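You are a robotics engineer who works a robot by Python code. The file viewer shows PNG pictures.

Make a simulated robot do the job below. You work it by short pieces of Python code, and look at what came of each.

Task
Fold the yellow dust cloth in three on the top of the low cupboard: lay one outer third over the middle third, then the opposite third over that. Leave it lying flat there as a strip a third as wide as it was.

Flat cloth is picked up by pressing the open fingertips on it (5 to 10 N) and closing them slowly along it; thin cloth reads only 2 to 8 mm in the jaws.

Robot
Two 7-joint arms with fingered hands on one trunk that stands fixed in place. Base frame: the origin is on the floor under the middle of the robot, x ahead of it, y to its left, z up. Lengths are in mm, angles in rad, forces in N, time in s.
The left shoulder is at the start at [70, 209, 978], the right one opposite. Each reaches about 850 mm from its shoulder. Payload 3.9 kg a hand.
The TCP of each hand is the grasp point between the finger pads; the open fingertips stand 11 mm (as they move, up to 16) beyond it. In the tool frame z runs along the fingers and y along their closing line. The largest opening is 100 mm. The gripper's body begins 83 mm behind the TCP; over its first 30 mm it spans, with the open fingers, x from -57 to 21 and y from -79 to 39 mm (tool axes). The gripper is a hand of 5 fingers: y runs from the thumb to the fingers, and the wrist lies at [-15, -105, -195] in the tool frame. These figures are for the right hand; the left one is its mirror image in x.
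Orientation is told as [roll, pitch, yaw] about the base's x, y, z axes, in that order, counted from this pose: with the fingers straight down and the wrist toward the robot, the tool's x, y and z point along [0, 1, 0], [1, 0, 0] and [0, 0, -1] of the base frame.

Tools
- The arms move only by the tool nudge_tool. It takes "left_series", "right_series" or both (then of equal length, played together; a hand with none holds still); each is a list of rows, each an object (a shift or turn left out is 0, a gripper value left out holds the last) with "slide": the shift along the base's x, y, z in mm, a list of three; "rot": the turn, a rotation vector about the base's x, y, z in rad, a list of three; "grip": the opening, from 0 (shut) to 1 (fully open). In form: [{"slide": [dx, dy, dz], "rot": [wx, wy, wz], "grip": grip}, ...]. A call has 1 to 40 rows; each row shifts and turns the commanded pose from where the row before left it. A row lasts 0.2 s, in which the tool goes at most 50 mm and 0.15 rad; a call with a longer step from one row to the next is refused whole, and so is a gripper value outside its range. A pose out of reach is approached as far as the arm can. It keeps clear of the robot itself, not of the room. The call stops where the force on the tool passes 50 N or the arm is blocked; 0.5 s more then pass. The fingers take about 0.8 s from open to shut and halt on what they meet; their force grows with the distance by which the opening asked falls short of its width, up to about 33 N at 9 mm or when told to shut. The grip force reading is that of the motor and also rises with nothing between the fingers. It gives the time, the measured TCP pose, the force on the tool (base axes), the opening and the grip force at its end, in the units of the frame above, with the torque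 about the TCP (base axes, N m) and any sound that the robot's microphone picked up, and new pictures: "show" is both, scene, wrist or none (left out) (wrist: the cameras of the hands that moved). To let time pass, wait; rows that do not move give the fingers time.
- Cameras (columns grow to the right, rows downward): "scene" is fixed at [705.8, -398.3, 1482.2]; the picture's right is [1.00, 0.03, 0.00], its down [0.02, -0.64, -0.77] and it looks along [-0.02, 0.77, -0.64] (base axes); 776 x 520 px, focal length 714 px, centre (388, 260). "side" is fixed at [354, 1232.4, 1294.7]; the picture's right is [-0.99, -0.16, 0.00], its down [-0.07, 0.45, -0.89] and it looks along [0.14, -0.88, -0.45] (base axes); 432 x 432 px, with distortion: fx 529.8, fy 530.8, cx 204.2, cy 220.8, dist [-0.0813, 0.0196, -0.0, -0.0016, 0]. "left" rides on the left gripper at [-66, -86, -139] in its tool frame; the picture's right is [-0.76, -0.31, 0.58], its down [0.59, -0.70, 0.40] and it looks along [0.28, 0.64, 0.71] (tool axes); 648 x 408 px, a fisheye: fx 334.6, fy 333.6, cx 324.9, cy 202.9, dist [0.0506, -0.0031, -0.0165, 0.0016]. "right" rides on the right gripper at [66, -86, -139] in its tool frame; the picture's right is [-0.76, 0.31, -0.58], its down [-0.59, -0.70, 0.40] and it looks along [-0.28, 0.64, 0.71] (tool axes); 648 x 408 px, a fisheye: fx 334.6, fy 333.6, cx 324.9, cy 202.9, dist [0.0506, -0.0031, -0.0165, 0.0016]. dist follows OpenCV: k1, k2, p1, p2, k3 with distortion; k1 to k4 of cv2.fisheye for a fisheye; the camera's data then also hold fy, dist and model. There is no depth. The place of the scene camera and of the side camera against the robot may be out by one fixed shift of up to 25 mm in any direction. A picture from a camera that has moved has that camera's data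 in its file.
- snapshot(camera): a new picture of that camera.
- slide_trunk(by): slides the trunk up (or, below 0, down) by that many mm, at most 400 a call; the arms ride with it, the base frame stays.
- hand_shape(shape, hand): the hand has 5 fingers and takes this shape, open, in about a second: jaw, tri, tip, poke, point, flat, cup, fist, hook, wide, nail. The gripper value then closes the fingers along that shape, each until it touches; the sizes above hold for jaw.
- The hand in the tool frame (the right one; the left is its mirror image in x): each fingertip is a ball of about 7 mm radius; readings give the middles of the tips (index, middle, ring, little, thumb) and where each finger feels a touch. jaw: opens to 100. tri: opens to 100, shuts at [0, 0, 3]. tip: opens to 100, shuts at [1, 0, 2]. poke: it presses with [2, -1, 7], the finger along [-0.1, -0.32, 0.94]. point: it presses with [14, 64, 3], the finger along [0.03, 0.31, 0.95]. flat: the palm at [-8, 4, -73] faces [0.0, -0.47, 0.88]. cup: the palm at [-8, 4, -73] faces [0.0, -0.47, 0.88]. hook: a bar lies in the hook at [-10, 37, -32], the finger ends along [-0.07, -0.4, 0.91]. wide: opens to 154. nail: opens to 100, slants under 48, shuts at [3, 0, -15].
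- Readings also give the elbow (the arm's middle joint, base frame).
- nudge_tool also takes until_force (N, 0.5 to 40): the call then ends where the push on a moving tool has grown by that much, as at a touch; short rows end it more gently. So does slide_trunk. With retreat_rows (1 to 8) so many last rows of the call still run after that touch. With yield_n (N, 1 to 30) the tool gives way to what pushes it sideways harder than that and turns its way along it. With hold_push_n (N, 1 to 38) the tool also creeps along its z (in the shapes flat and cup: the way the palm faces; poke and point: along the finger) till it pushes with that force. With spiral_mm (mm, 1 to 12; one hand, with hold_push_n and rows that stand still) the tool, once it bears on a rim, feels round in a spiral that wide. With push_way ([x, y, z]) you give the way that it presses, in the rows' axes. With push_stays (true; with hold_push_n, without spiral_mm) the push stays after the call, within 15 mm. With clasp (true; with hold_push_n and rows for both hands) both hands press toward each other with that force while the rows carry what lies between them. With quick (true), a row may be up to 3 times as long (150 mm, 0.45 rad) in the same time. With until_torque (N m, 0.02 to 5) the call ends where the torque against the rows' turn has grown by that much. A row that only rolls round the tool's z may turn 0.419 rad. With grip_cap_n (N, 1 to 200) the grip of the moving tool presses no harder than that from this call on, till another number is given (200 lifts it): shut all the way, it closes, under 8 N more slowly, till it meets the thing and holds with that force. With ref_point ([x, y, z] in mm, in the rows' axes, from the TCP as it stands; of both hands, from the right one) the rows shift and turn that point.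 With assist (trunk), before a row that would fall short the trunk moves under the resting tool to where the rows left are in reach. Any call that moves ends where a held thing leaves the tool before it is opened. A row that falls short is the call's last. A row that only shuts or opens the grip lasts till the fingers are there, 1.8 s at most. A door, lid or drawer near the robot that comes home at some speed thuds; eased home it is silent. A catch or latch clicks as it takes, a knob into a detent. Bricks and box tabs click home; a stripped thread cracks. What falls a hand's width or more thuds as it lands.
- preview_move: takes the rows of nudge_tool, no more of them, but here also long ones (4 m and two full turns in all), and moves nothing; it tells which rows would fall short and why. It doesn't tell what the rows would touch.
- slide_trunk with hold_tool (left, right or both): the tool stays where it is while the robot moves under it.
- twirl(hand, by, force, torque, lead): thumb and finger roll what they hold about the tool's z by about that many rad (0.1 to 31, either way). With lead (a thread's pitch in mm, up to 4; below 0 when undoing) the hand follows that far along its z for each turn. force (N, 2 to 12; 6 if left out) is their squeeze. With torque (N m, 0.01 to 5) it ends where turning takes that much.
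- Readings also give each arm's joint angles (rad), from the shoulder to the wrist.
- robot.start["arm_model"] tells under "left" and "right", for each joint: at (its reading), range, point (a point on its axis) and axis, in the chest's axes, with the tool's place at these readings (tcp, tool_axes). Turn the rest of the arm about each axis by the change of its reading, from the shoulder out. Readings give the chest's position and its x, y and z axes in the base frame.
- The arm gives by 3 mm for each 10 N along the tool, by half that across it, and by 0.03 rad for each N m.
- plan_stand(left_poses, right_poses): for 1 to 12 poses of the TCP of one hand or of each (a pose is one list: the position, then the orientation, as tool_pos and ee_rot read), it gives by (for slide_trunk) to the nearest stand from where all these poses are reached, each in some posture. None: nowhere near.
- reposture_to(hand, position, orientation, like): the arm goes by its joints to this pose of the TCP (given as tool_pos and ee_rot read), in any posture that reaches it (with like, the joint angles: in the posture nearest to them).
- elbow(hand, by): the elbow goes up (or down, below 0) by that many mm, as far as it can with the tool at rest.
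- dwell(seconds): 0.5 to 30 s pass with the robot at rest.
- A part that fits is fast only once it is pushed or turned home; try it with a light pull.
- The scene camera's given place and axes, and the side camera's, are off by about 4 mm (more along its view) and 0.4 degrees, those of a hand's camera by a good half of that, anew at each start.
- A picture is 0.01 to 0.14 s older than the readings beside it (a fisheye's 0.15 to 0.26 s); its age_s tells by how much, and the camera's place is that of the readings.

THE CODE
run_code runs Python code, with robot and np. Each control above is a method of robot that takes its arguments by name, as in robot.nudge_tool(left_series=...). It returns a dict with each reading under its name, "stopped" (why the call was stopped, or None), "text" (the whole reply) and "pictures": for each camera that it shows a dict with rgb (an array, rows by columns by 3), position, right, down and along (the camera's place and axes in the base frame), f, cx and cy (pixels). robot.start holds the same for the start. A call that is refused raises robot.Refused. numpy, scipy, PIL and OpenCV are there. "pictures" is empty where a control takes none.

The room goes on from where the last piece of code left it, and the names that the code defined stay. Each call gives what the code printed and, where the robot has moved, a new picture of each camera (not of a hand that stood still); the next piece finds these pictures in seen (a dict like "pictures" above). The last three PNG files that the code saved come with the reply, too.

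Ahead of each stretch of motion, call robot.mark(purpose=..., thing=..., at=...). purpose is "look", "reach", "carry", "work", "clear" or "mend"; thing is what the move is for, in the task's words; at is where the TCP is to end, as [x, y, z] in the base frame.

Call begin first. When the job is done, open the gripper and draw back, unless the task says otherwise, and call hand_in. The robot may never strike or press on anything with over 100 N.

Request:
begin()

```text
The code runs in /workdir/runs/start0.
time_s: 0.0
left_tool_pos: [386.1, 470.7, 1072.6]
left_ee_rot: [0.001, -0.002, 0.496]
left_wrist_force: [0.4, -1.5, -0.2]
left_moment: [-0.01, -0.01, 0.01]
left_opening: 99.8
left_grasp_force: 0.1
left_shape: jaw
left_fingertips: [[-6.9, 54.7, 0.2], [10.0, 57.3, 4.2], [27.6, 57.0, 0.3], [43.2, 53.9, -20.3], [-0.4, -58.2, 3.2]]
left_joint angles: [2.55, 1.574, 1.518, 1.847, -0.726, -2.585, 1.641]
left_elbow: [86.1, 495.8, 1000.0]
right_tool_pos: [517.7, 0.8, 1064.9]
right_ee_rot: [-0.001, 0.0, 0.496]
right_wrist_force: [-0.2, 0.1, 0.7]
right_moment: [0.02, -0.03, -0.01]
right_opening: 100.1
right_grasp_force: 0.0
right_shape: jaw
right_fingertips: [[6.1, 54.9, 0.0], [-10.5, 57.6, 4.0], [-27.6, 56.7, 0.0], [-43.4, 53.3, -21.6], [0.3, -58.3, 3.1]]
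right_joint angles: [2.581, 0.494, 1.127, 1.597, 1.761, 1.306, -3.0]
right_elbow: [220.2, -322.6, 1195.6]
trunk travel left (down, up): [-620.0, 220.0]
chest position: [0.4, 0.4, 977.6]
chest axes: [[1.0, 0.0, 0.0], [0.0, 1.0, 0.0], [0.0, 0.0, 1.0]]
at 0 s; pictures: scene, right, left, side
```

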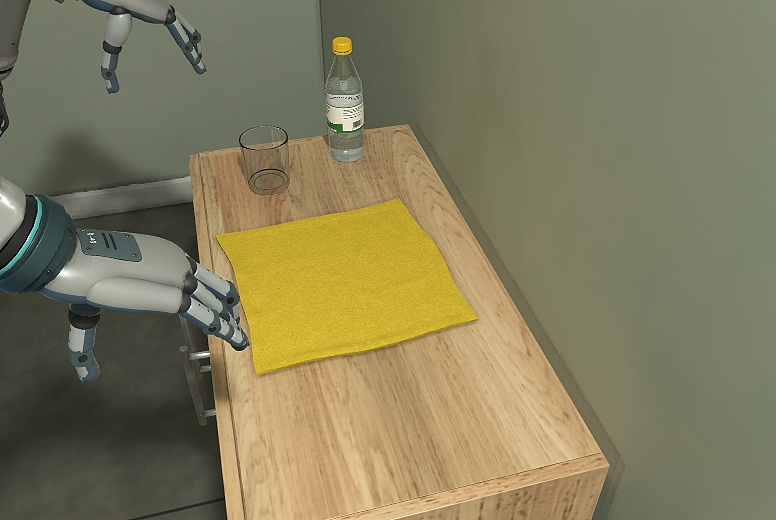

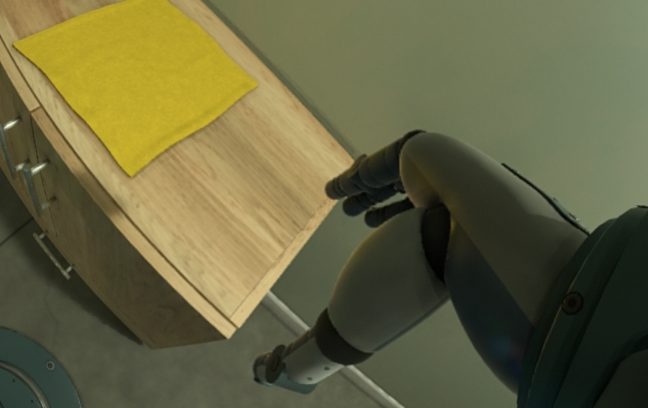

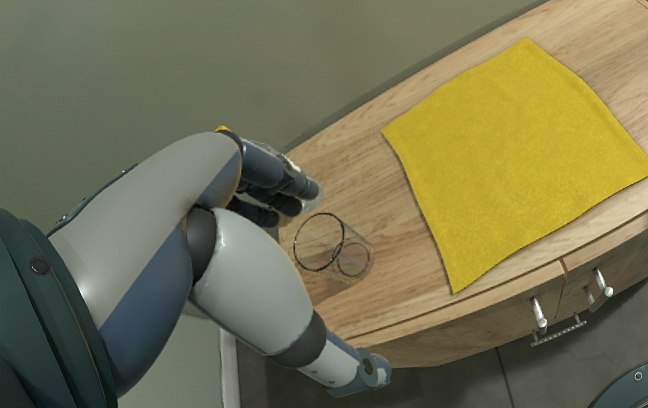

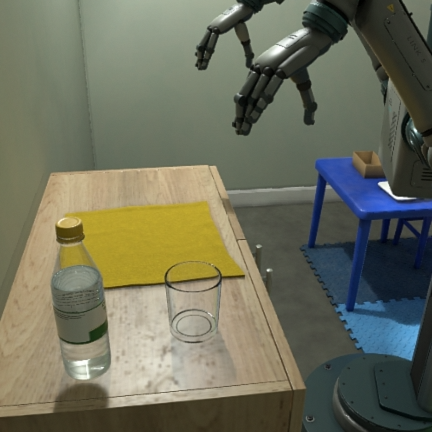

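```python
import cv2, json
from PIL import Image
S=robot.start
for k,v in S.items():
    if k not in('pictures','text'): print(k, v)
for k,p in S['pictures'].items():
    print(k,{a:(b if a!='rgb' else b.shape) for a,b in p.items()})
for k in ['scene','left','right']:
    im=Image.fromarray(S['pictures'][k]['rgb']); im=im.resize((im.width*2,im.height*2),Image.LANCZOS); im.save(f'{k}0.png')
```

```text
stopped None
time_s 0.0
left_tool_pos [386.1, 470.7, 1072.6]
left_ee_rot [0.001, -0.002, 0.496]
left_wrist_force [0.4, -1.5, -0.2]
left_moment [-0.01, -0.01, 0.01]
left_opening 99.8
left_grasp_force 0.1
left_shape jaw
left_fingertips [[-6.9, 54.7, 0.2], [10.0, 57.3, 4.2], [27.6, 57.0, 0.3], [43.2, 53.9, -20.3], [-0.4, -58.2, 3.2]]
left_joint angles [2.55, 1.574, 1.518, 1.847, -0.726, -2.585, 1.641]
left_elbow [86.1, 495.8, 1000.0]
right_tool_pos [517.7, 0.8, 1064.9]
right_ee_rot [-0.001, 0.0, 0.496]
right_wrist_force [-0.2, 0.1, 0.7]
right_moment [0.02, -0.03, -0.01]
right_opening 100.1
right_grasp_force 0.0
right_shape jaw
right_fingertips [[6.1, 54.9, 0.0], [-10.5, 57.6, 4.0], [-27.6, 56.7, 0.0], [-43.4, 53.3, -21.6], [0.3, -58.3, 3.1]]
right_joint angles [2.581, 0.494, 1.127, 1.597, 1.761, 1.306, -3.0]
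right_elbow [220.2, -322.6, 1195.6]
trunk travel left (down, up) [-620.0, 220.0]
chest position [0.4, 0.4, 977.6]
chest axes [[1.0, 0.0, 0.0], [0.0, 1.0, 0.0], [0.0, 0.0, 1.0]]
arm_model {'left': {'at': [2.5494, 1.57359, 1.51896, 1.84743, -0.72676, -2.58483, 1.64131], 'range': [[-1.15192, 2.96706], [-0.40143, 2.56563], [-2.56563, 2.56563], [0.03491, 2.51327], [-2.86234, 2.86234], [-2.86234, 2.86234], [-3.00197, 3.00197]], 'point': [[70.0, 139.5, 0.0], [70.0, 208.7, 0.0], [69.9, 295.2, -0.2], [87.4, 496.9, 23.1], [154.5, 496.4, 112.5], [286.9, 434.4, 288.9], [316.0, 450.2, 245.0]], 'axis': [[0.0, -1.0, 0.0], [-0.8298, 0.0, 0.5581], [0.0016, -1.0, 0.0023], [0.7997, -0.0001, -0.6003], [-0.578, 0.2703, -0.77], [-0.9, -0.4187, -0.121], [-0.5293, -0.2874, 0.7983]], 'slides': [False, False, False, False, False, False, False], 'tcp': [386.6, 471.5, 94.0], 'tool_axes': [[-0.4767, 0.8791, 0.0003], [0.8791, 0.4767, 0.0006], [0.0004, 0.0006, -1.0]]}, 'right': {'at': [2.58152, 0.4948, 1.12818, 1.59733, 1.76069, 1.30638, -3.00074], 'range': [[-1.15192, 2.96706], [-0.40143, 2.56563], [-2.56563, 2.56563], [0.03491, 2.51327], [-2.86234, 2.86234], [-2.86234, 2.86234], [-3.00197, 3.00197]], 'point': [[70.0, -139.5, 0.0], [70.0, -208.8, 0.0], [110.4, -249.8, 64.4], [222.2, -322.0, 218.9], [298.9, -248.4, 253.6], [431.4, -63.4, 280.2], [460.5, -47.5, 236.3]], 'axis': [[0.0, -1.0, 0.0], [0.8472, 0.0, -0.5313], [0.4675, -0.4748, 0.7456], [-0.6575, 0.377, 0.6524], [0.5782, 0.8076, 0.1161], [-0.229, 0.8512, -0.4723], [0.5301, 0.2876, -0.7977]], 'slides': [False, False, False, False, False, False, False], 'tcp': [516.9, 0.1, 85.4], 'tool_axes': [[-0.4769, 0.879, 0.0001], [0.879, 0.4769, 0.0016], [0.0014, 0.0008, -1.0]]}}
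scene {'position': array([ 705.8, -398.3, 1482.2]), 'right': array([0.9995, 0.0313, 0.    ]), 'down': array([ 0.02  , -0.6394, -0.7686]), 'along': array([-0.024 ,  0.7682, -0.6398]), 'f': 714.3, 'cx': 388.0, 'cy': 260.0, 'age_s': 0.104, 'rgb': (520, 776, 3)}
right {'position': array([ 409.8,   16.5, 1202. ]), 'right': array([ 0.6294, -0.5201,  0.5774]), 'down': array([-0.3375, -0.8522, -0.3999]), 'along': array([ 0.7   ,  0.0568, -0.7119]), 'f': 334.6, 'cx': 324.9, 'cy': 202.9, 'fy': 333.6, 'dist': array([ 0.0506, -0.0031, -0.0165,  0.0016]), 'model': 'fisheye', 'age_s': 0.205, 'rgb': (408, 648, 3)}
left {'position': array([ 341.3,  371.9, 1209.4]), 'right': array([ 0.0908, -0.8117, -0.577 ]), 'down': array([-0.8988,  0.1826, -0.3984]), 'along': array([ 0.4287,  0.5548, -0.713 ]), 'f': 334.6, 'cx': 324.9, 'cy': 202.9, 'fy': 333.6, 'dist': array([ 0.0506, -0.0031, -0.0165,  0.0016]), 'model': 'fisheye', 'age_s': 0.188, 'rgb': (408, 648, 3)}
side {'position': array([ 354. , 1232.4, 1294.7]), 'right': array([-0.9874, -0.1585,  0.    ]), 'down': array([-0.0721,  0.4492, -0.8905]), 'along': array([ 0.1412, -0.8793, -0.4549]), 'f': 529.8, 'cx': 204.2, 'cy': 220.8, 'fy': 530.8, 'dist': array([-0.0813,  0.0196, -0.    , -0.0016,  0.    ]), 'model': 'radial', 'age_s': 0.11, 'rgb': (432, 432, 3)}
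at 0 s; pictures: scene0.png, left0.png, right0.png
```

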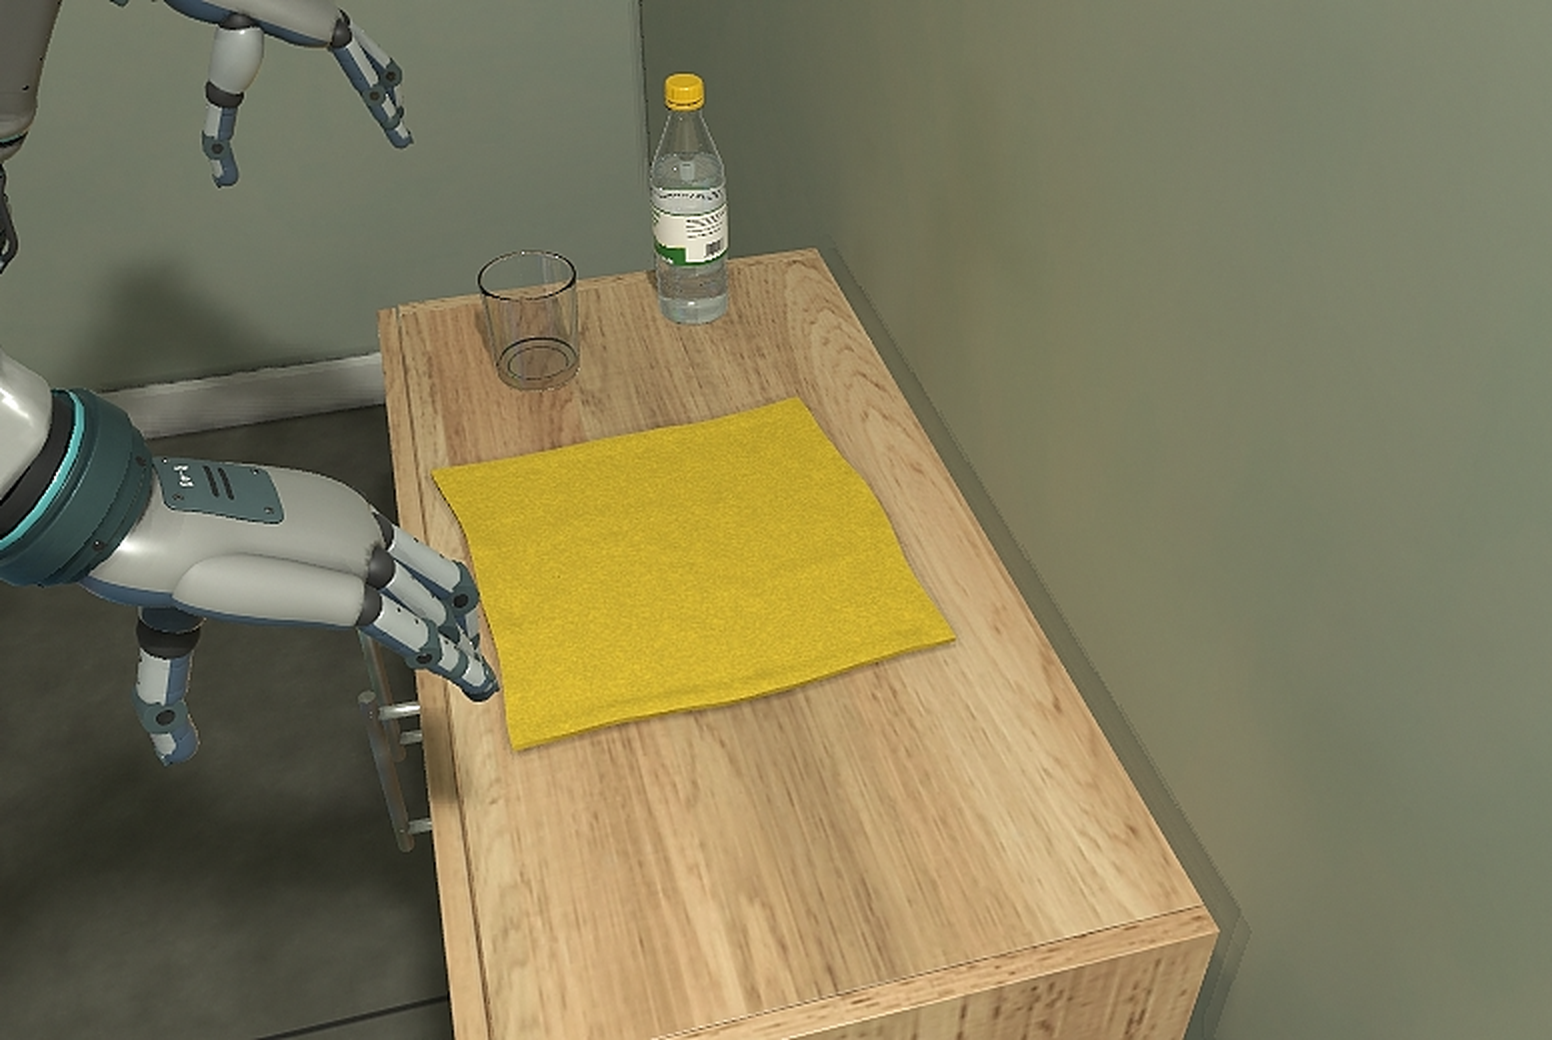

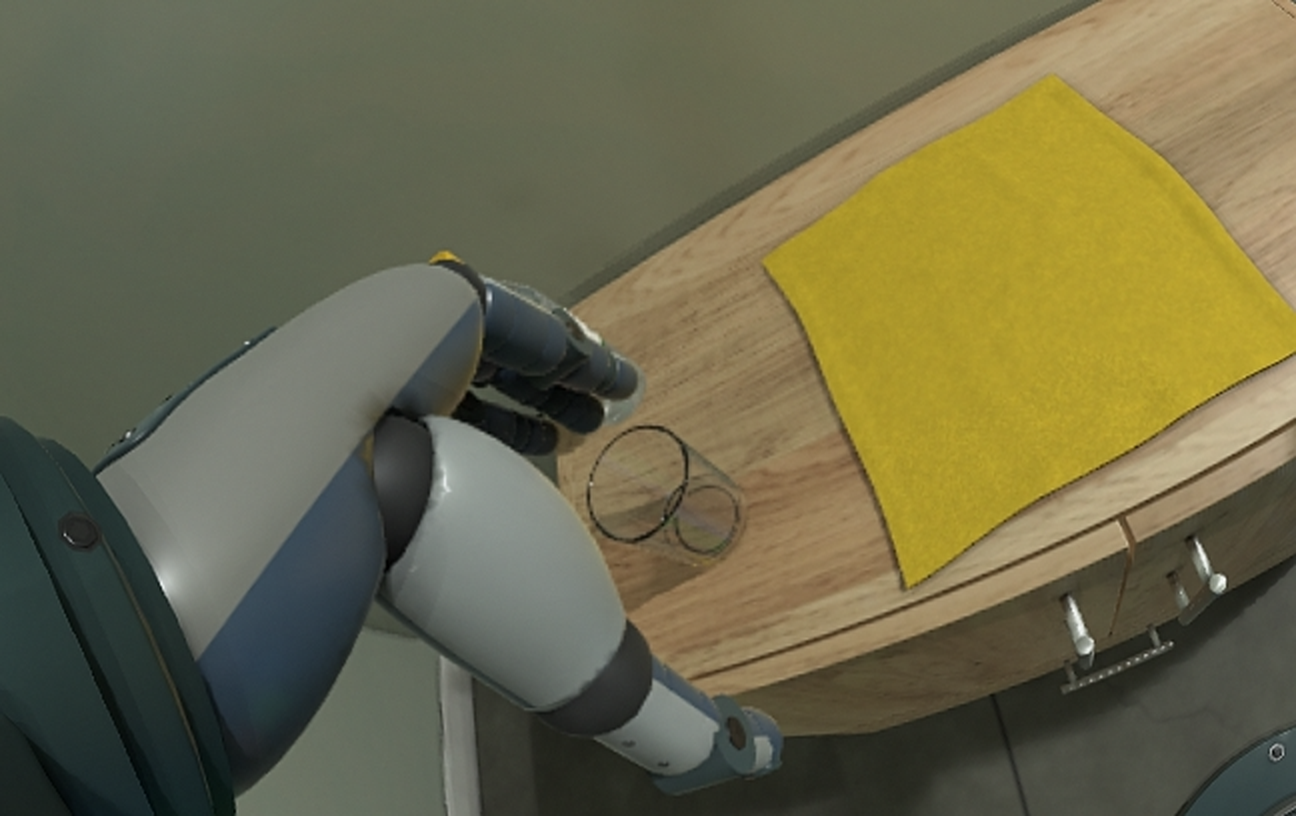

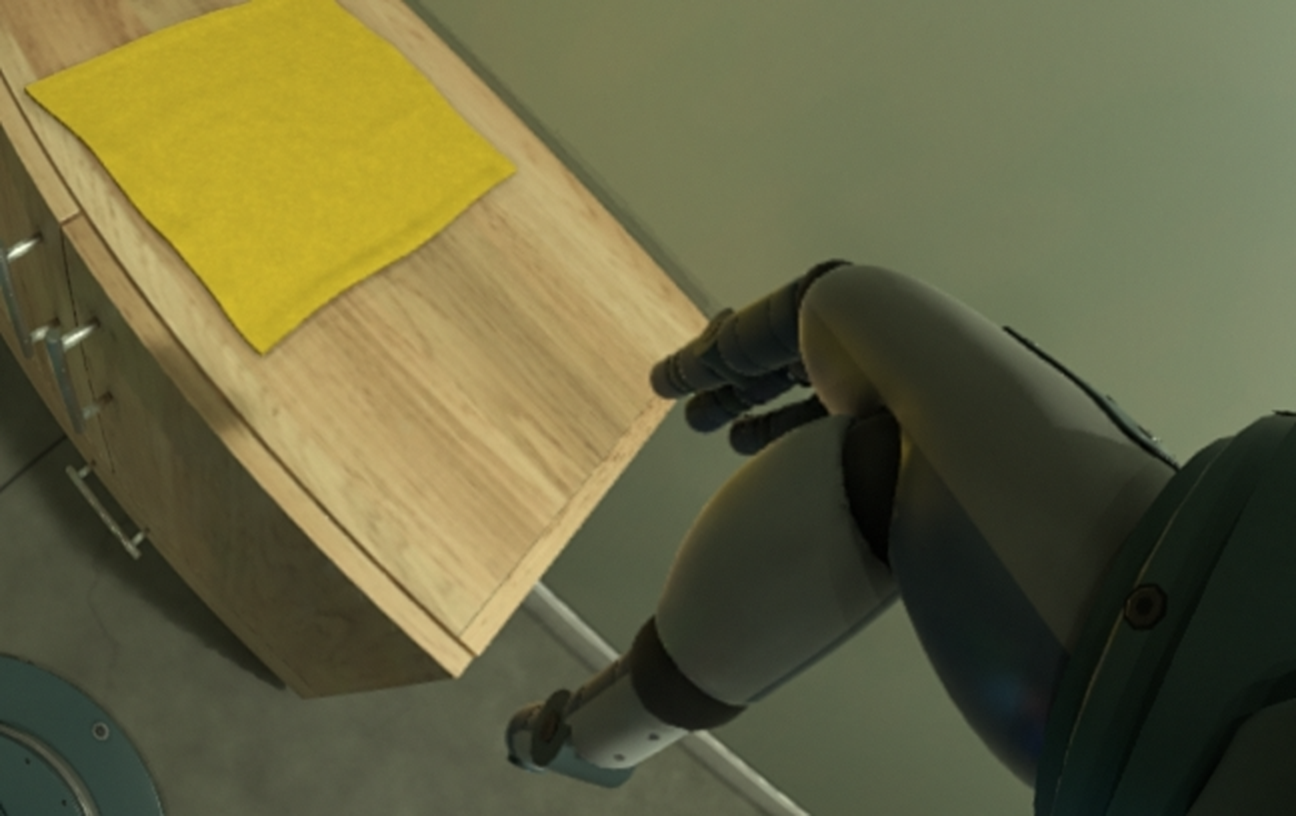

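```python
def ray(p,uv):
    uv=np.array(uv,float).reshape(-1,1,2)
    K=np.array([[p['f'],0,p['cx']],[0,p.get('fy',p['f']),p['cy']],[0,0,1]])
    m=p.get('model')
    if m=='fisheye': n=cv2.fisheye.undistortPoints(uv,K,np.array(p['dist']).reshape(4,1))
    elif m=='radial': n=cv2.undistortPoints(uv,K,np.array(p['dist']))
    else: n=cv2.undistortPoints(uv,K,None)
    n=n.reshape(-1,2)
    d=n[:,:1]*p['right']+n[:,1:]*p['down']+p['along']
    return d/np.linalg.norm(d,axis=1,keepdims=True)
def proj(p,X):
    X=np.array(X,float).reshape(-1,3)-p['position']
    c=np.stack([X@p['right'],X@p['down'],X@p['along']],1)
    K=np.array([[p['f'],0,p['cx']],[0,p.get('fy',p['f']),p['cy']],[0,0,1]])
    m=p.get('model')
    if m=='fisheye': uv,_=cv2.fisheye.projectPoints(c.reshape(-1,1,3),np.zeros(3),np.zeros(3),K,np.array(p['dist']).reshape(4,1))
    else: uv,_=cv2.projectPoints(c,np.zeros(3),np.zeros(3),K,np.array(p['dist']) if m=='radial' else None)
    return uv.reshape(-1,2)
def tri(obs):
    A=np.zeros((3,3));b=np.zeros(3)
    for p,uv in obs:
        d=ray(p,uv)[0];M=np.eye(3)-np.outer(d,d);A+=M;b+=M@p['position']
    X=np.linalg.solve(A,b)
    res=[np.linalg.norm(np.cross(X-p['position'],ray(p,uv)[0])) for p,uv in obs]
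    return X,np.round(res,1)
def onz(p,uv,z):
    d=ray(p,uv);t=(z-p['position'][2])/d[:,2]
    return p['position']+d*t[:,None]
P=S['pictures']
np.set_printoptions(precision=1,suppress=True)
C={'nearL':{'scene':(216.3,235.5),'left':(453,294),'right':(12.5,45),'side':(245,276)},
   'nearR':{'scene':(257,375),'right':(131.5,177),'side':(207,201)},
   'farR':{'scene':(477.5,319),'right':(258,85.5),'left':(527,37)},
   'farL':{'scene':(399,198.5),'left':(381,131.5)}}
for n,o in C.items():
    print(n,tri([(P[k],uv) for k,uv in o.items()]))
    h=[(P[k],uv) for k,uv in o.items() if k in('left','right')]
    if len(h)==2: print('  hands',tri(h))
im=Image.fromarray(P['side']['rgb']);im.resize((1296,1296),Image.LANCZOS).save('side0.png')
```

```text
nearL (array([415. , 473.3, 801.9]), array([4.3, 5.8, 8.9, 9.3]))
  hands (array([422.5, 480.1, 793.9]), array([1.7, 1.7]))
nearR (array([524. , 188.6, 805.7]), array([2. , 8.8, 8.8]))
farR (array([809.2, 298. , 804. ]), array([4.4, 3.7, 4.4]))
  hands (array([819.4, 300.5, 797.3]), array([0.5, 0.5]))
farL (array([695.2, 578.9, 805.1]), array([3.2, 3.2]))
at 0 s; pictures: side0.png
```

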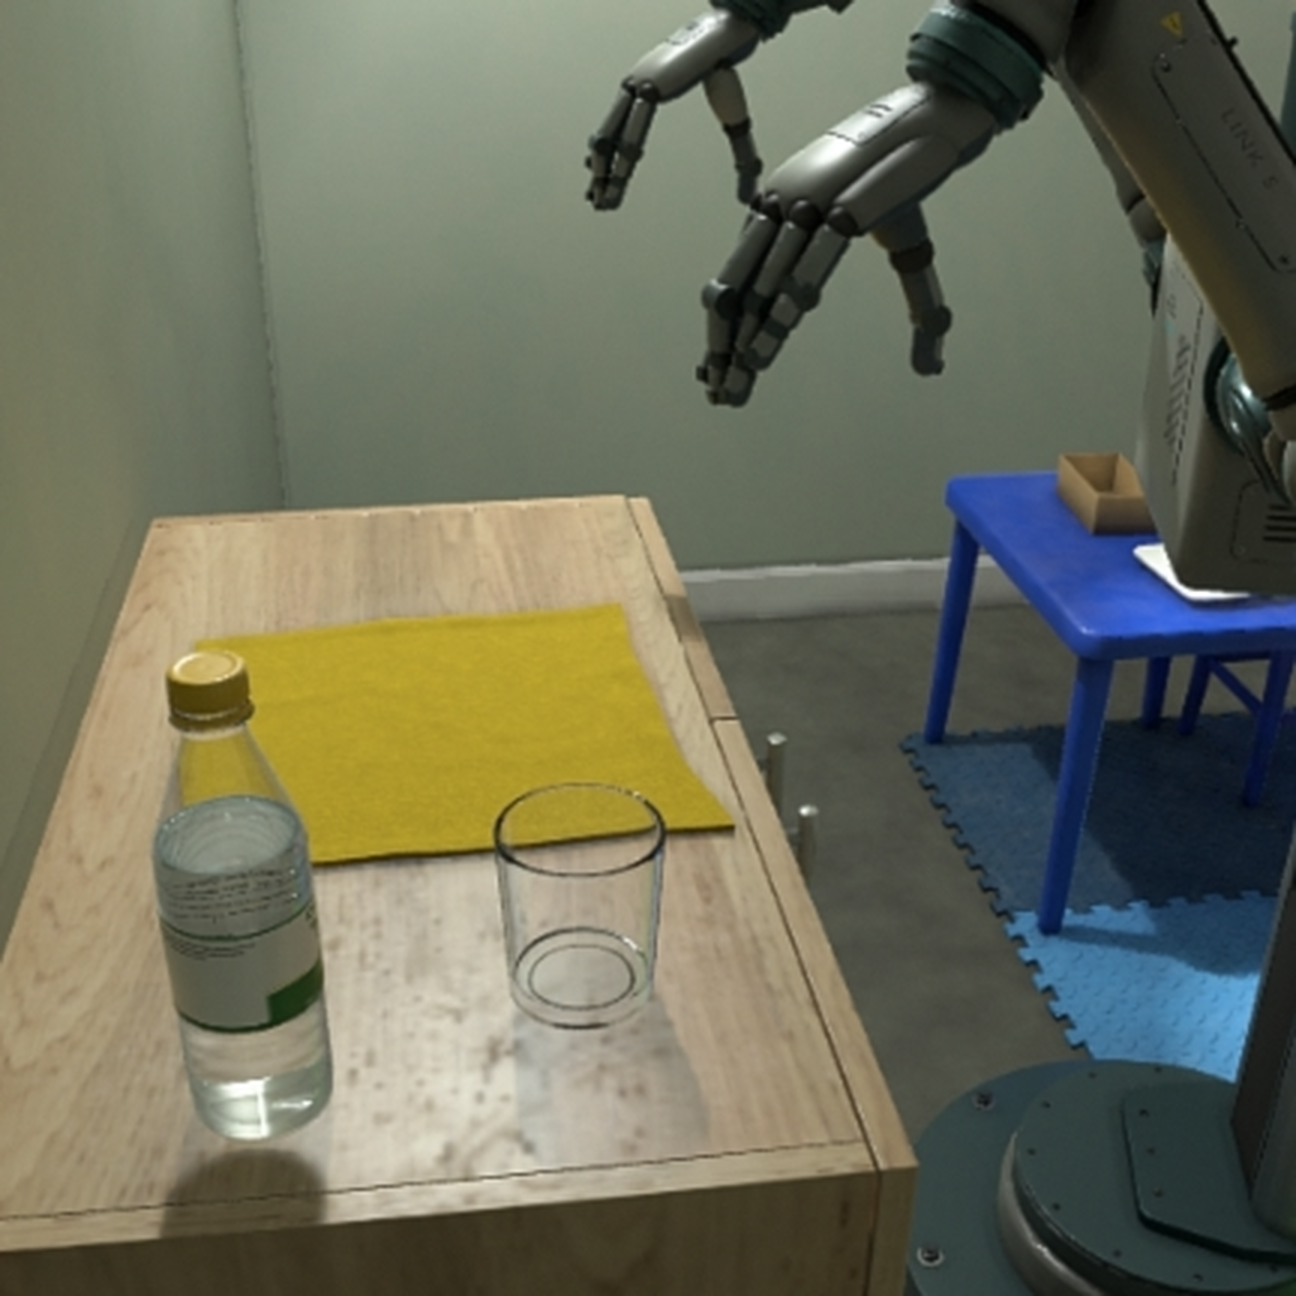

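```python
from scipy.spatial.transform import Rotation as Rot
from scipy.optimize import least_squares
R0=np.array([[0,1,0],[1,0,0],[0,0,-1.]]).T
def toolR(rpy): return Rot.from_euler('xyz',rpy).as_matrix()@R0
def tips(r,h): return np.array(r[h+'_tool_pos'])+np.array(r[h+'_fingertips'])@toolR(r[h+'_ee_rot']).T
for h in('left','right'):
    T=tips(S,h);print(h,T)
    for k in('scene','side'): print(k,proj(P[k],T))
def crop(p,box,s,name,pts=None):
    x0,y0,x1,y1=box
    im=cv2.resize(p['rgb'][y0:y1,x0:x1],None,fx=s,fy=s,interpolation=cv2.INTER_CUBIC)
    if pts is not None:
        for u,v in pts: cv2.circle(im,(int((u-x0+.5)*s),int((v-y0+.5)*s)),3,(255,0,0),-1)
    Image.fromarray(im).save(name)
T=np.vstack([tips(S,'left'),tips(S,'right')])
crop(P['scene'],(40,0,300,400),3,'a.png',proj(P['scene'],T))
crop(P['side'],(180,20,340,150),6,'b.png',proj(P['side'],T))
```

```text
left [[ 437.5  490.7 1072.5]
 [ 431.7  506.8 1068.5]
 [ 423.1  522.1 1072.4]
 [ 412.9  534.3 1093.1]
 [ 335.1  442.7 1069.3]]
scene [[207.6  65.7]
 [206.5  63.2]
 [202.3  55.7]
 [194.4  37.4]
 [120.5  83. ]]
side [[228.4 123. ]
 [231.  129.2]
 [236.  130. ]
 [243.  118.4]
 [299.5 119.4]]
right [[ 563.1   32.3 1064.9]
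 [ 573.4   19.  1060.9]
 [ 580.7    3.5 1064.9]
 [ 585.2  -12.  1086.5]
 [ 466.3  -26.7 1061.8]]
scene [[234.5 310.6]
 [244.3 325.4]
 [249.2 335.7]
 [247.9 330.7]
 [ 97.6 362.9]]
side [[196.9  65.9]
 [193.5  66.4]
 [191.6  63.3]
 [190.7  52.6]
 [242.1  63.8]]
at 0 s; pictures: a.png, b.png
```

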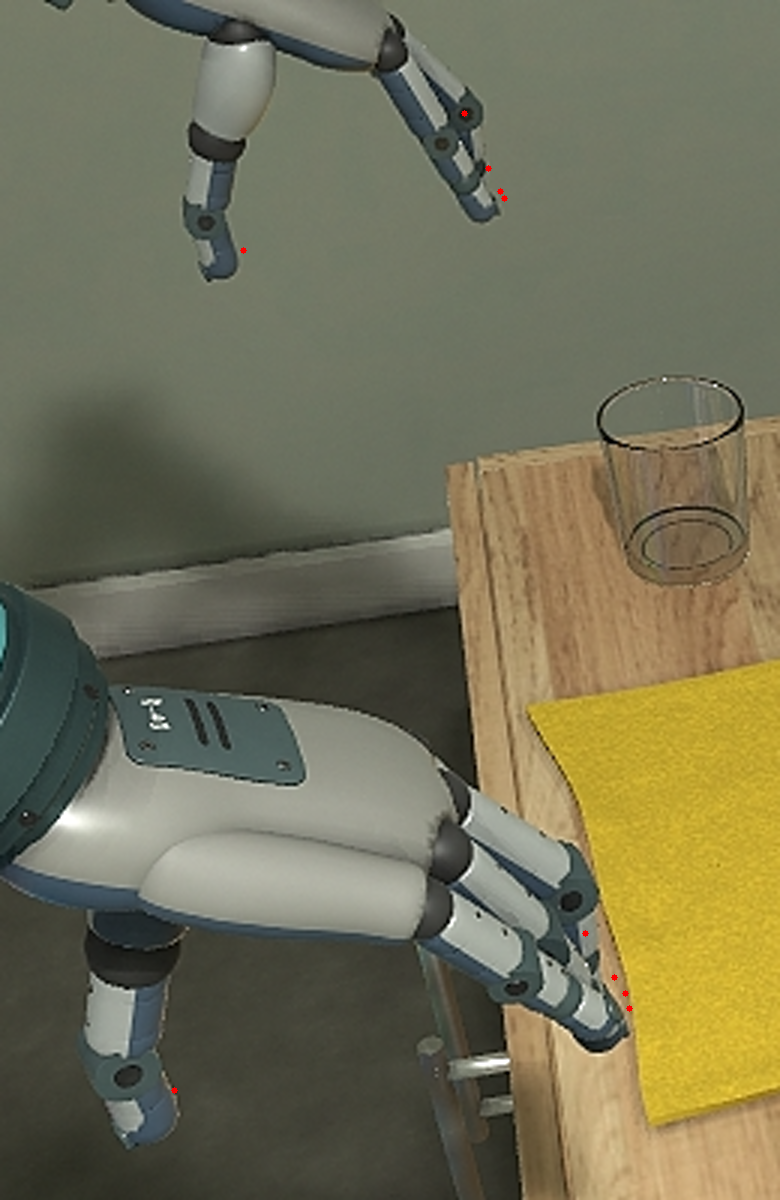

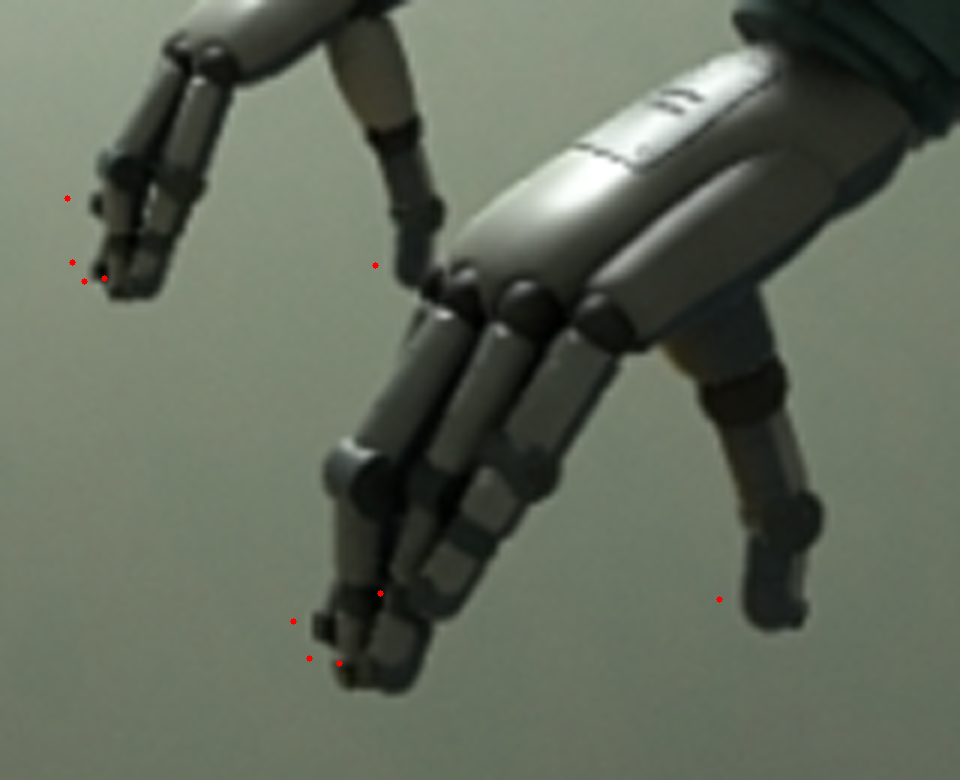

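```python
TL,TR=tips(S,'left'),tips(S,'right')
known=[('scene',TL[4],(113.5,87.2)),('scene',TR[4],(89.5,372.8)),('side',TL[4],(307.8,120.0)),('side',TR[4],(248.5,63.8)),('scene',TL[0],(200.5,69.5))]
def adj(p,sh,rv):
    q=dict(p);R=Rot.from_rotvec(rv).as_matrix()
    q['position']=p['position']+sh
    for a in('right','down','along'): q[a]=R@p[a]
    return q
C2={k:dict(v) for k,v in C.items()}
C2['cupFR']={'scene':(608.5,465.5)}
del C2['cupFR']
C2['cupNL']={'scene':(189.3,155),'side':(305,388.5)}
C2['cupNR']={'right':(228.5,339),'side':(216,165.5)}
C2['gap']={'left':(565.5,274),'right':(30,111),'side':(245,239)}
names=list(C2)
cams=['scene','side','left','right']
def unpack(x):
    sh=x[:3];Q={}
    for i,k in enumerate(cams):
        e=x[3+6*i:9+6*i]
        Q[k]=adj(P[k],(sh if i<2 else 0)+e[:3],e[3:])
    return Q,x[27],x[28:].reshape(-1,2)
def fun(x):
    Q,z,XY=unpack(x);r=[]
    for i in range(4):
        e=x[3+6*i:9+6*i];s=1 if i<2 else .6
        r+=list(e[:3]/(2.5*s))+list(e[3:]/(0.004*s))
    for k,X,uv in known: r+=list((proj(Q[k],X)[0]-uv)/1.2)
    for n,xy in zip(names,XY):
        zz=z+(2 if n in C else 0)
        for k,uv in C2[n].items(): r+=list((proj(Q[k],[*xy,zz])[0]-uv)/1.0)
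    return np.array(r)
x0=np.r_[np.zeros(27),795,np.array([onz(P[list(C2[n])[0]],list(C2[n].values())[0],795)[0,:2] for n in names]).ravel()]
sol=least_squares(fun,x0,x_scale='jac')
Q,ZT,XY=unpack(sol.x)
print('shift',sol.x[:3],'z',ZT,'cost',sol.cost);print(sol.fun)
for n,xy in zip(names,XY):print(n,xy)
CAL={k:(sol.x[:3]+sol.x[3+6*i:6+6*i],sol.x[6+6*i:9+6*i]) for i,k in enumerate(cams[:2])}
def cal(p,k): return adj(p,*CAL[k]) if k in CAL else p
def topview(p,z,x0=330,x1=930,y0=50,y1=750,s=1.5):
    # picture: up=+x, left=+y
    xs=np.arange(x1,x0,-1/s);ys=np.arange(y1,y0,-1/s)
    X,Y=np.meshgrid(xs,ys,indexing='ij')
    uv=proj(p,np.stack([X.ravel(),Y.ravel(),np.full(X.size,z)],1)).astype(np.float32)
    im=cv2.remap(p['rgb'],uv[:,0].reshape(X.shape),uv[:,1].reshape(X.shape),cv2.INTER_CUBIC)
    for x in range(int(np.ceil(x0/50)*50),x1,50):
        r=int((x1-x)*s);cv2.line(im,(0,r),(12,r),(255,0,0),1);cv2.putText(im,str(x),(14,r+4),0,.4,(255,0,0),1)
    for y in range(int(np.ceil(y0/50)*50),y1,50):
        c=int((y1-y)*s);cv2.line(im,(c,0),(c,12),(255,0,0),1);cv2.putText(im,str(y),(c-12,24),0,.4,(255,0,0),1)
    return im
Image.fromarray(topview(Q['scene'],ZT+2)).save('t1.png')
Image.fromarray(topview(Q['left'],ZT+2)).save('t2.png')
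```

```text
shift [8.1 4.2 4.9] z 800.2238508465008 cost 12.377231578024832
[-0.6  0.2  0.4 -0.8  0.7 -1.   0.6 -0.2 -0.4  0.7 -0.1  0.9  0.4 -0.2
 -0.2 -0.  -0.   0.3 -1.4  0.8  0.7  1.   0.7  0.9 -0.2  0.5 -0.6 -1.1
 -0.1  0.2 -0.1  0.1  0.   0.3  0.4  0.5  0.3  0.4 -0.5 -0.3 -0.6  0.5
  0.3  0.2 -0.6  0.6 -0.7  1.5  0.1  0.5  0.4 -0.6  0.   0.7 -0.   0.5
 -0.4 -0.   0.1 -1.3  0.1 -0.7  0.  -0.2  0.3 -0.9  0.1 -1.  -0.8 -0.4
  0.8 -0.4]
nearL [419.3 476.9]
nearR [530.3 195.9]
farR [813.2 301.9]
farL [702.  583.6]
cupNL [316.9 721.1]
cupNR [541.7 -39.7]
gap [429.6 340.7]
at 0 s; pictures: t1.png, t2.png
```

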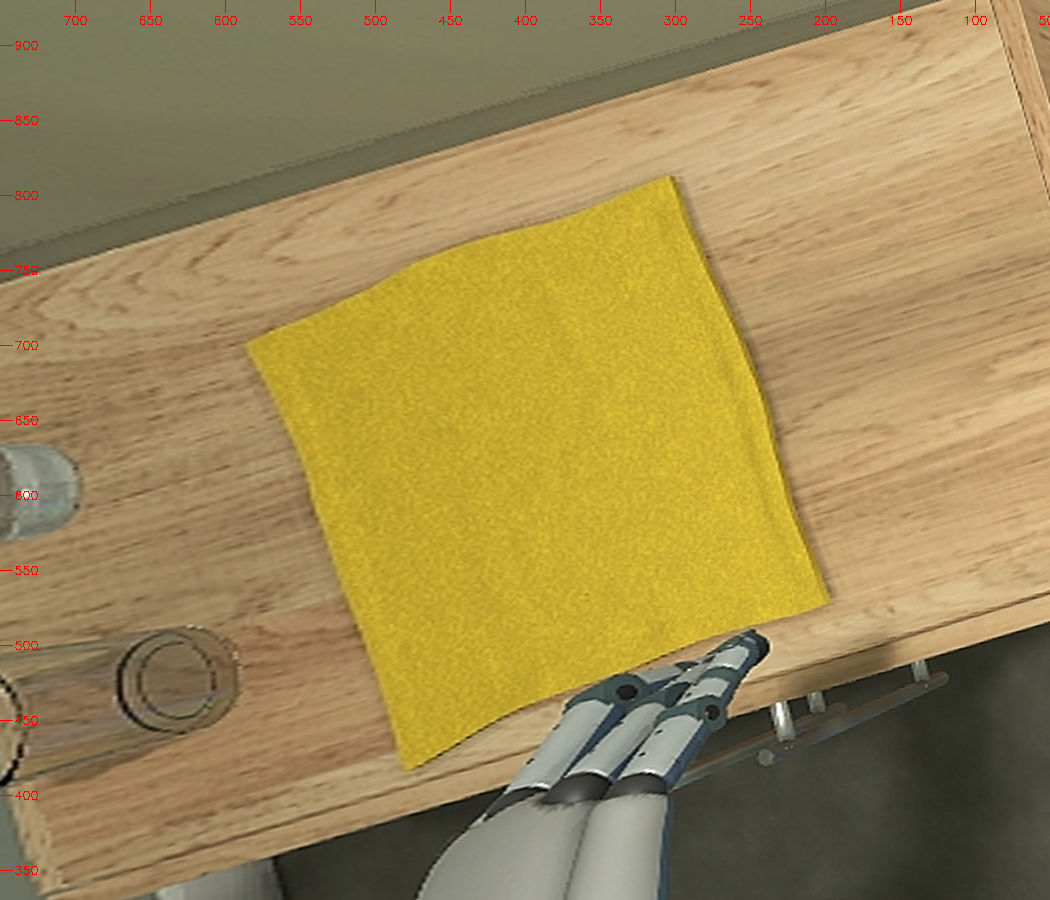

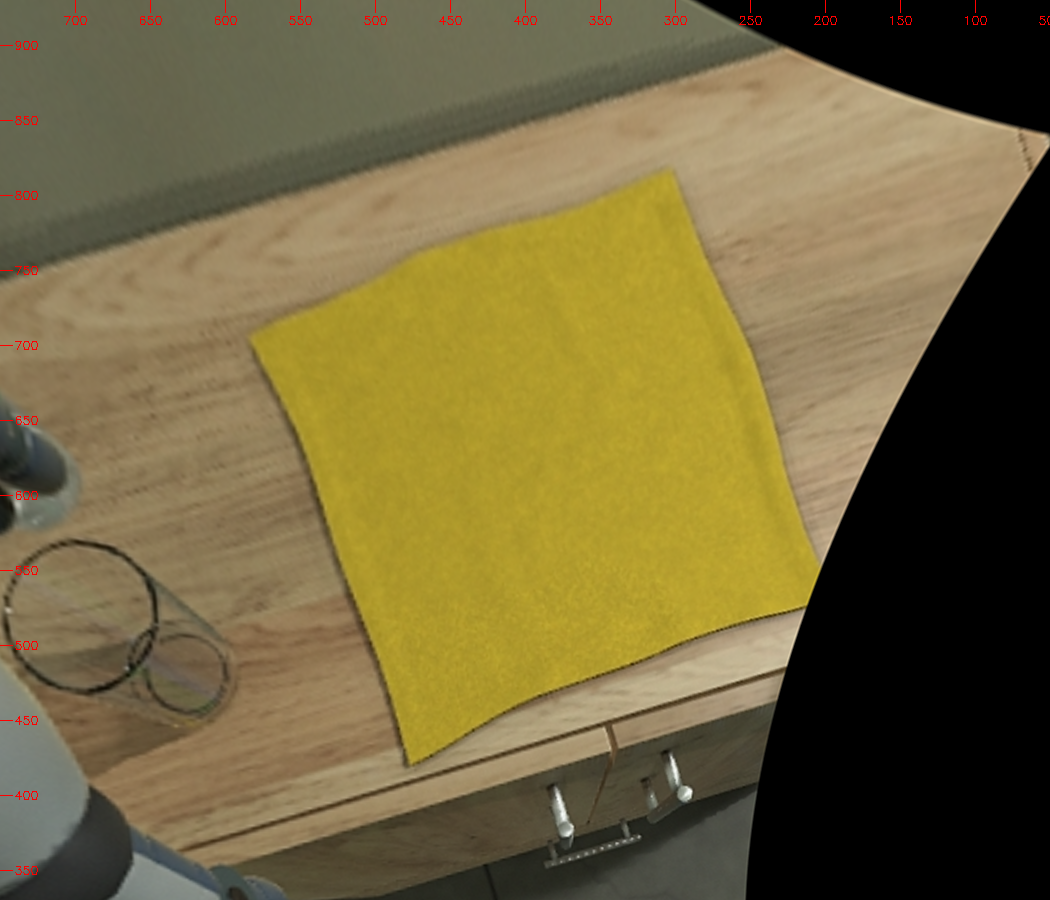

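```python
crop(P['scene'],(200,180,500,390),4,'a.png')
crop(P['left'],(370,20,648,310),4,'b.png')
K={n:xy for n,xy in zip(names,XY)}
u=(K['farR']-K['nearR']+K['farL']-K['nearL']);u/=np.linalg.norm(u)
v_=(K['nearL']-K['nearR']+K['farL']-K['farR']);v_/=np.linalg.norm(v_)
TH=(np.arctan2(u[1],u[0])+np.arctan2(v_[1],v_[0])-np.pi/2)/2
U=np.array([np.cos(TH),np.sin(TH),0]);V=np.array([-np.sin(TH),np.cos(TH),0]);Z=np.array([0,0,1.])
cen=np.mean([K[n] for n in('nearL','nearR','farL','farR')],0)
O=np.r_[cen,0]-151*U-151*V
def W(u,v,z): return O+u*U+v*V+z*Z
def CF(X): X=np.array(X,float)-O; return np.stack([X@U,X@V,X@Z],-1)
print(TH,O)
for n in K: print(n,CF(np.r_[K[n],ZT]))
print('glass rim',CF(tri([(Q['scene'],(263.5,137)),(Q['side'],(193,276)),(Q['left'],(319,241.5))])[0]))
print('cap',CF(tri([(Q['scene'],(342,41)),(Q['side'],(69,222))])[0]))
print('LS',CF([70,209,978]),'RS',CF([70,-209,978]))
def cview(p,z,u0=-60,u1=360,v0=-80,v1=400,s=2.2,grid=True):
    us=np.arange(u1,u0,-1/s);vs=np.arange(v1,v0,-1/s)
    A,B=np.meshgrid(us,vs,indexing='ij')
    X=O+A.reshape(-1,1)*U+B.reshape(-1,1)*V+z*Z
    uv=proj(p,X).astype(np.float32)
    uv[(X-p['position'])@p['along']<5]=-10
    im=cv2.remap(p['rgb'],uv[:,0].reshape(A.shape),uv[:,1].reshape(A.shape),cv2.INTER_CUBIC)
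    if grid:
        for a in range(int(np.ceil(u0/50)*50),u1,50):
            for b in range(int(np.ceil(v0/50)*50),v1,50):
                cv2.drawMarker(im,(int((v1-b)*s),int((u1-a)*s)),(255,0,0),cv2.MARKER_CROSS,7,1)
            cv2.putText(im,str(a),(2,int((u1-a)*s)+4),0,.45,(255,0,0),1)
        for b in range(int(np.ceil(v0/50)*50),v1,50): cv2.putText(im,str(b),(int((v1-b)*s)-12,14),0,.45,(255,0,0),1)
    return im
Image.fromarray(cview(Q['scene'],ZT+2)).save('t1.png')
import inspect
print([m for m in dir(robot) if not m.startswith('_')])
```

```text
0.3678501622349022 [529.6 194.4   0. ]
nearL [ -1.3 303.3 800.2]
nearR [  1.2   1.2 800.2]
farR [303.3  -1.7 800.2]
farL [300.8 301.2 800.2]
cupNL [ -9.  568.  800.2]
cupNR [ -72.9 -222.8  800.2]
gap [-40.7 172.5 800.2]
glass rim [107.7 418.5 892. ]
cap [ 262.   465.1 1016.1]
LS [-423.6  178.9  978. ] RS [-573.9 -211.1  978. ]
['Refused', 'start']
at 0 s; pictures: a.png, b.png, t1.png
```

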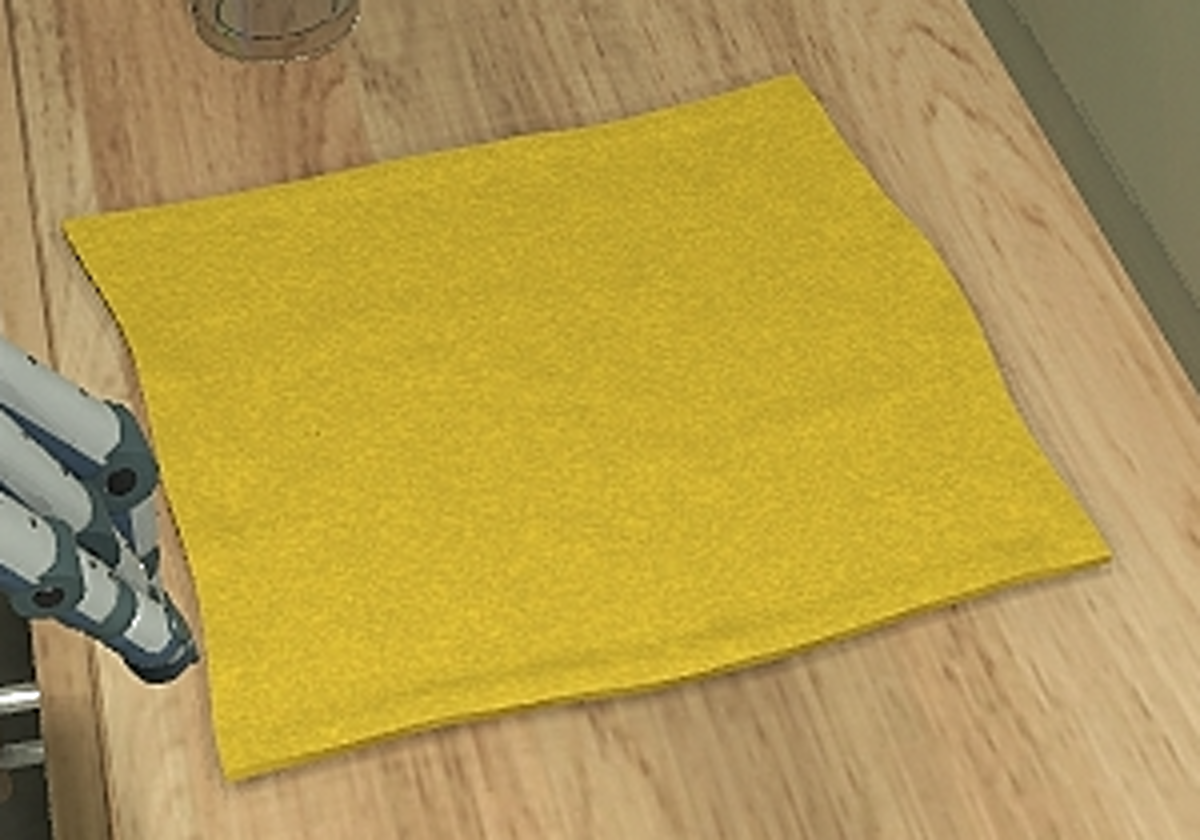

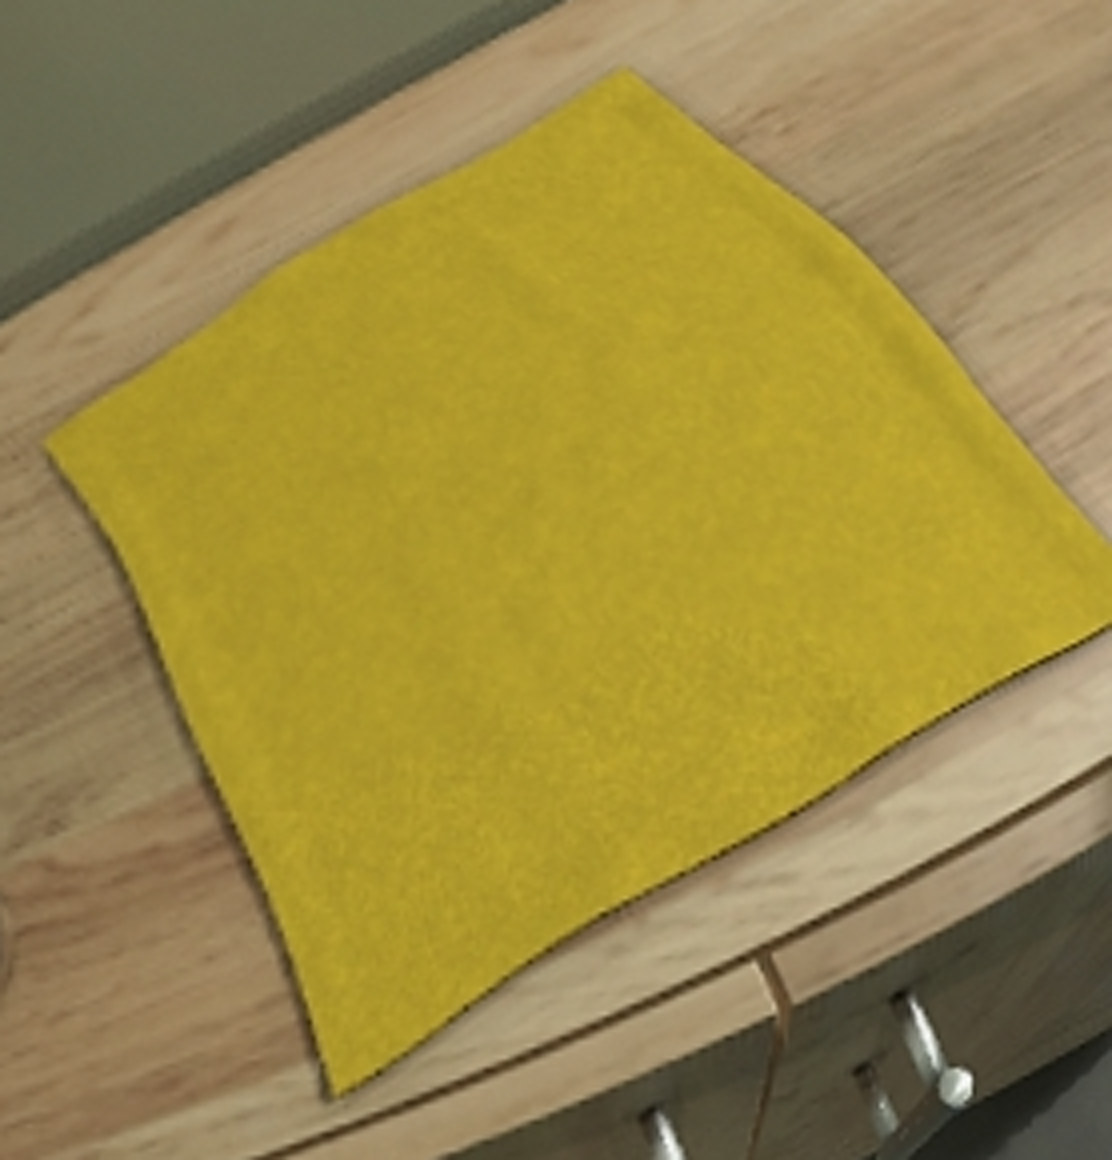

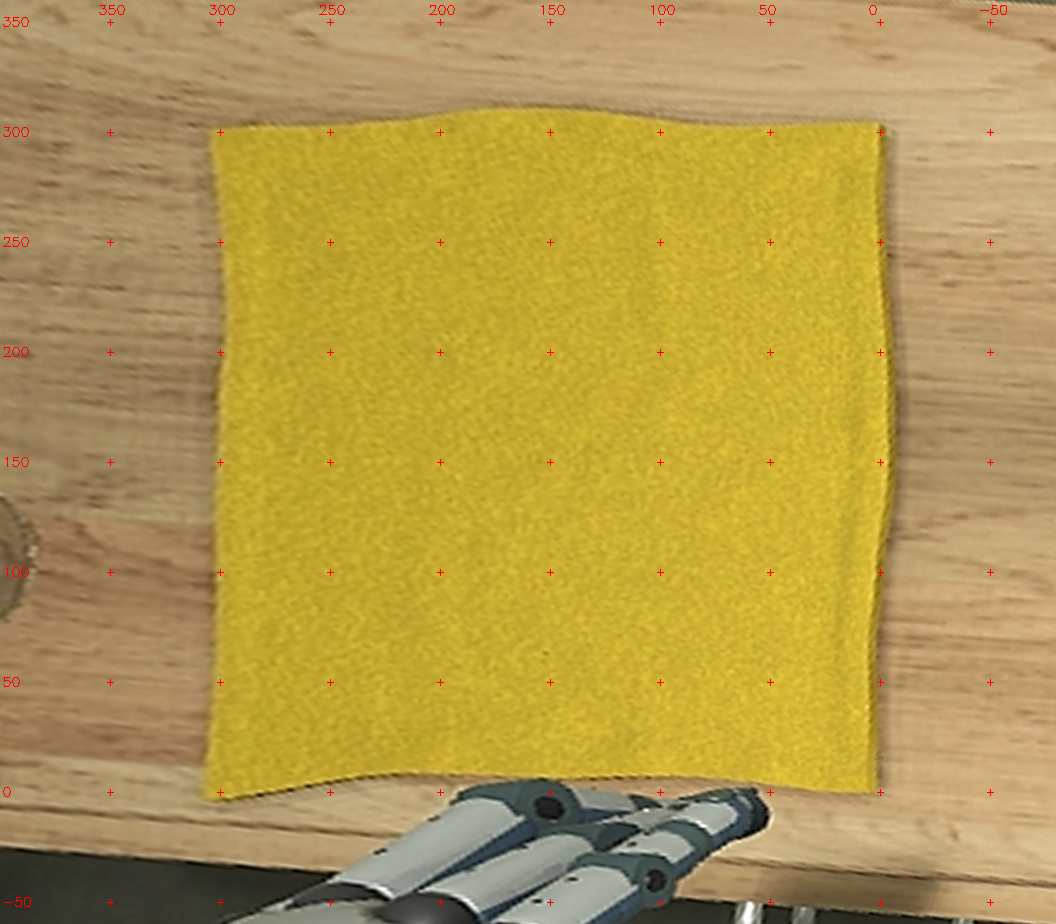

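```python
def ymask(rgb):
    f=rgb.astype(float)+1
    return (f[...,2]/f[...,1]<0.45)&(f[...,1]/f[...,0]>0.72)&(f[...,0]>70)
out=None
cols={'scene':(255,0,0),'side':(0,160,0),'left':(0,0,255),'right':(0,0,0)}
base=np.full_like(cview(Q['scene'],ZT+2),255)
for k in cams:
    im=cview(Q[k],ZT+2,grid=False);m=ymask(im).astype(np.uint8)
    m=cv2.morphologyEx(m,cv2.MORPH_OPEN,np.ones((5,5)))
    cs,_=cv2.findContours(m,cv2.RETR_EXTERNAL,cv2.CHAIN_APPROX_NONE)
    cv2.drawContours(base,[max(cs,key=cv2.contourArea)],-1,cols[k],1)
Image.fromarray(base).save('t1.png')
crop(P['scene'],(245,300,365,385),10,'a.png')
crop(P['side'],(95,255,255,305),8,'b.png')
```

```text
at 0 s; pictures: t1.png, a.png, b.png
```

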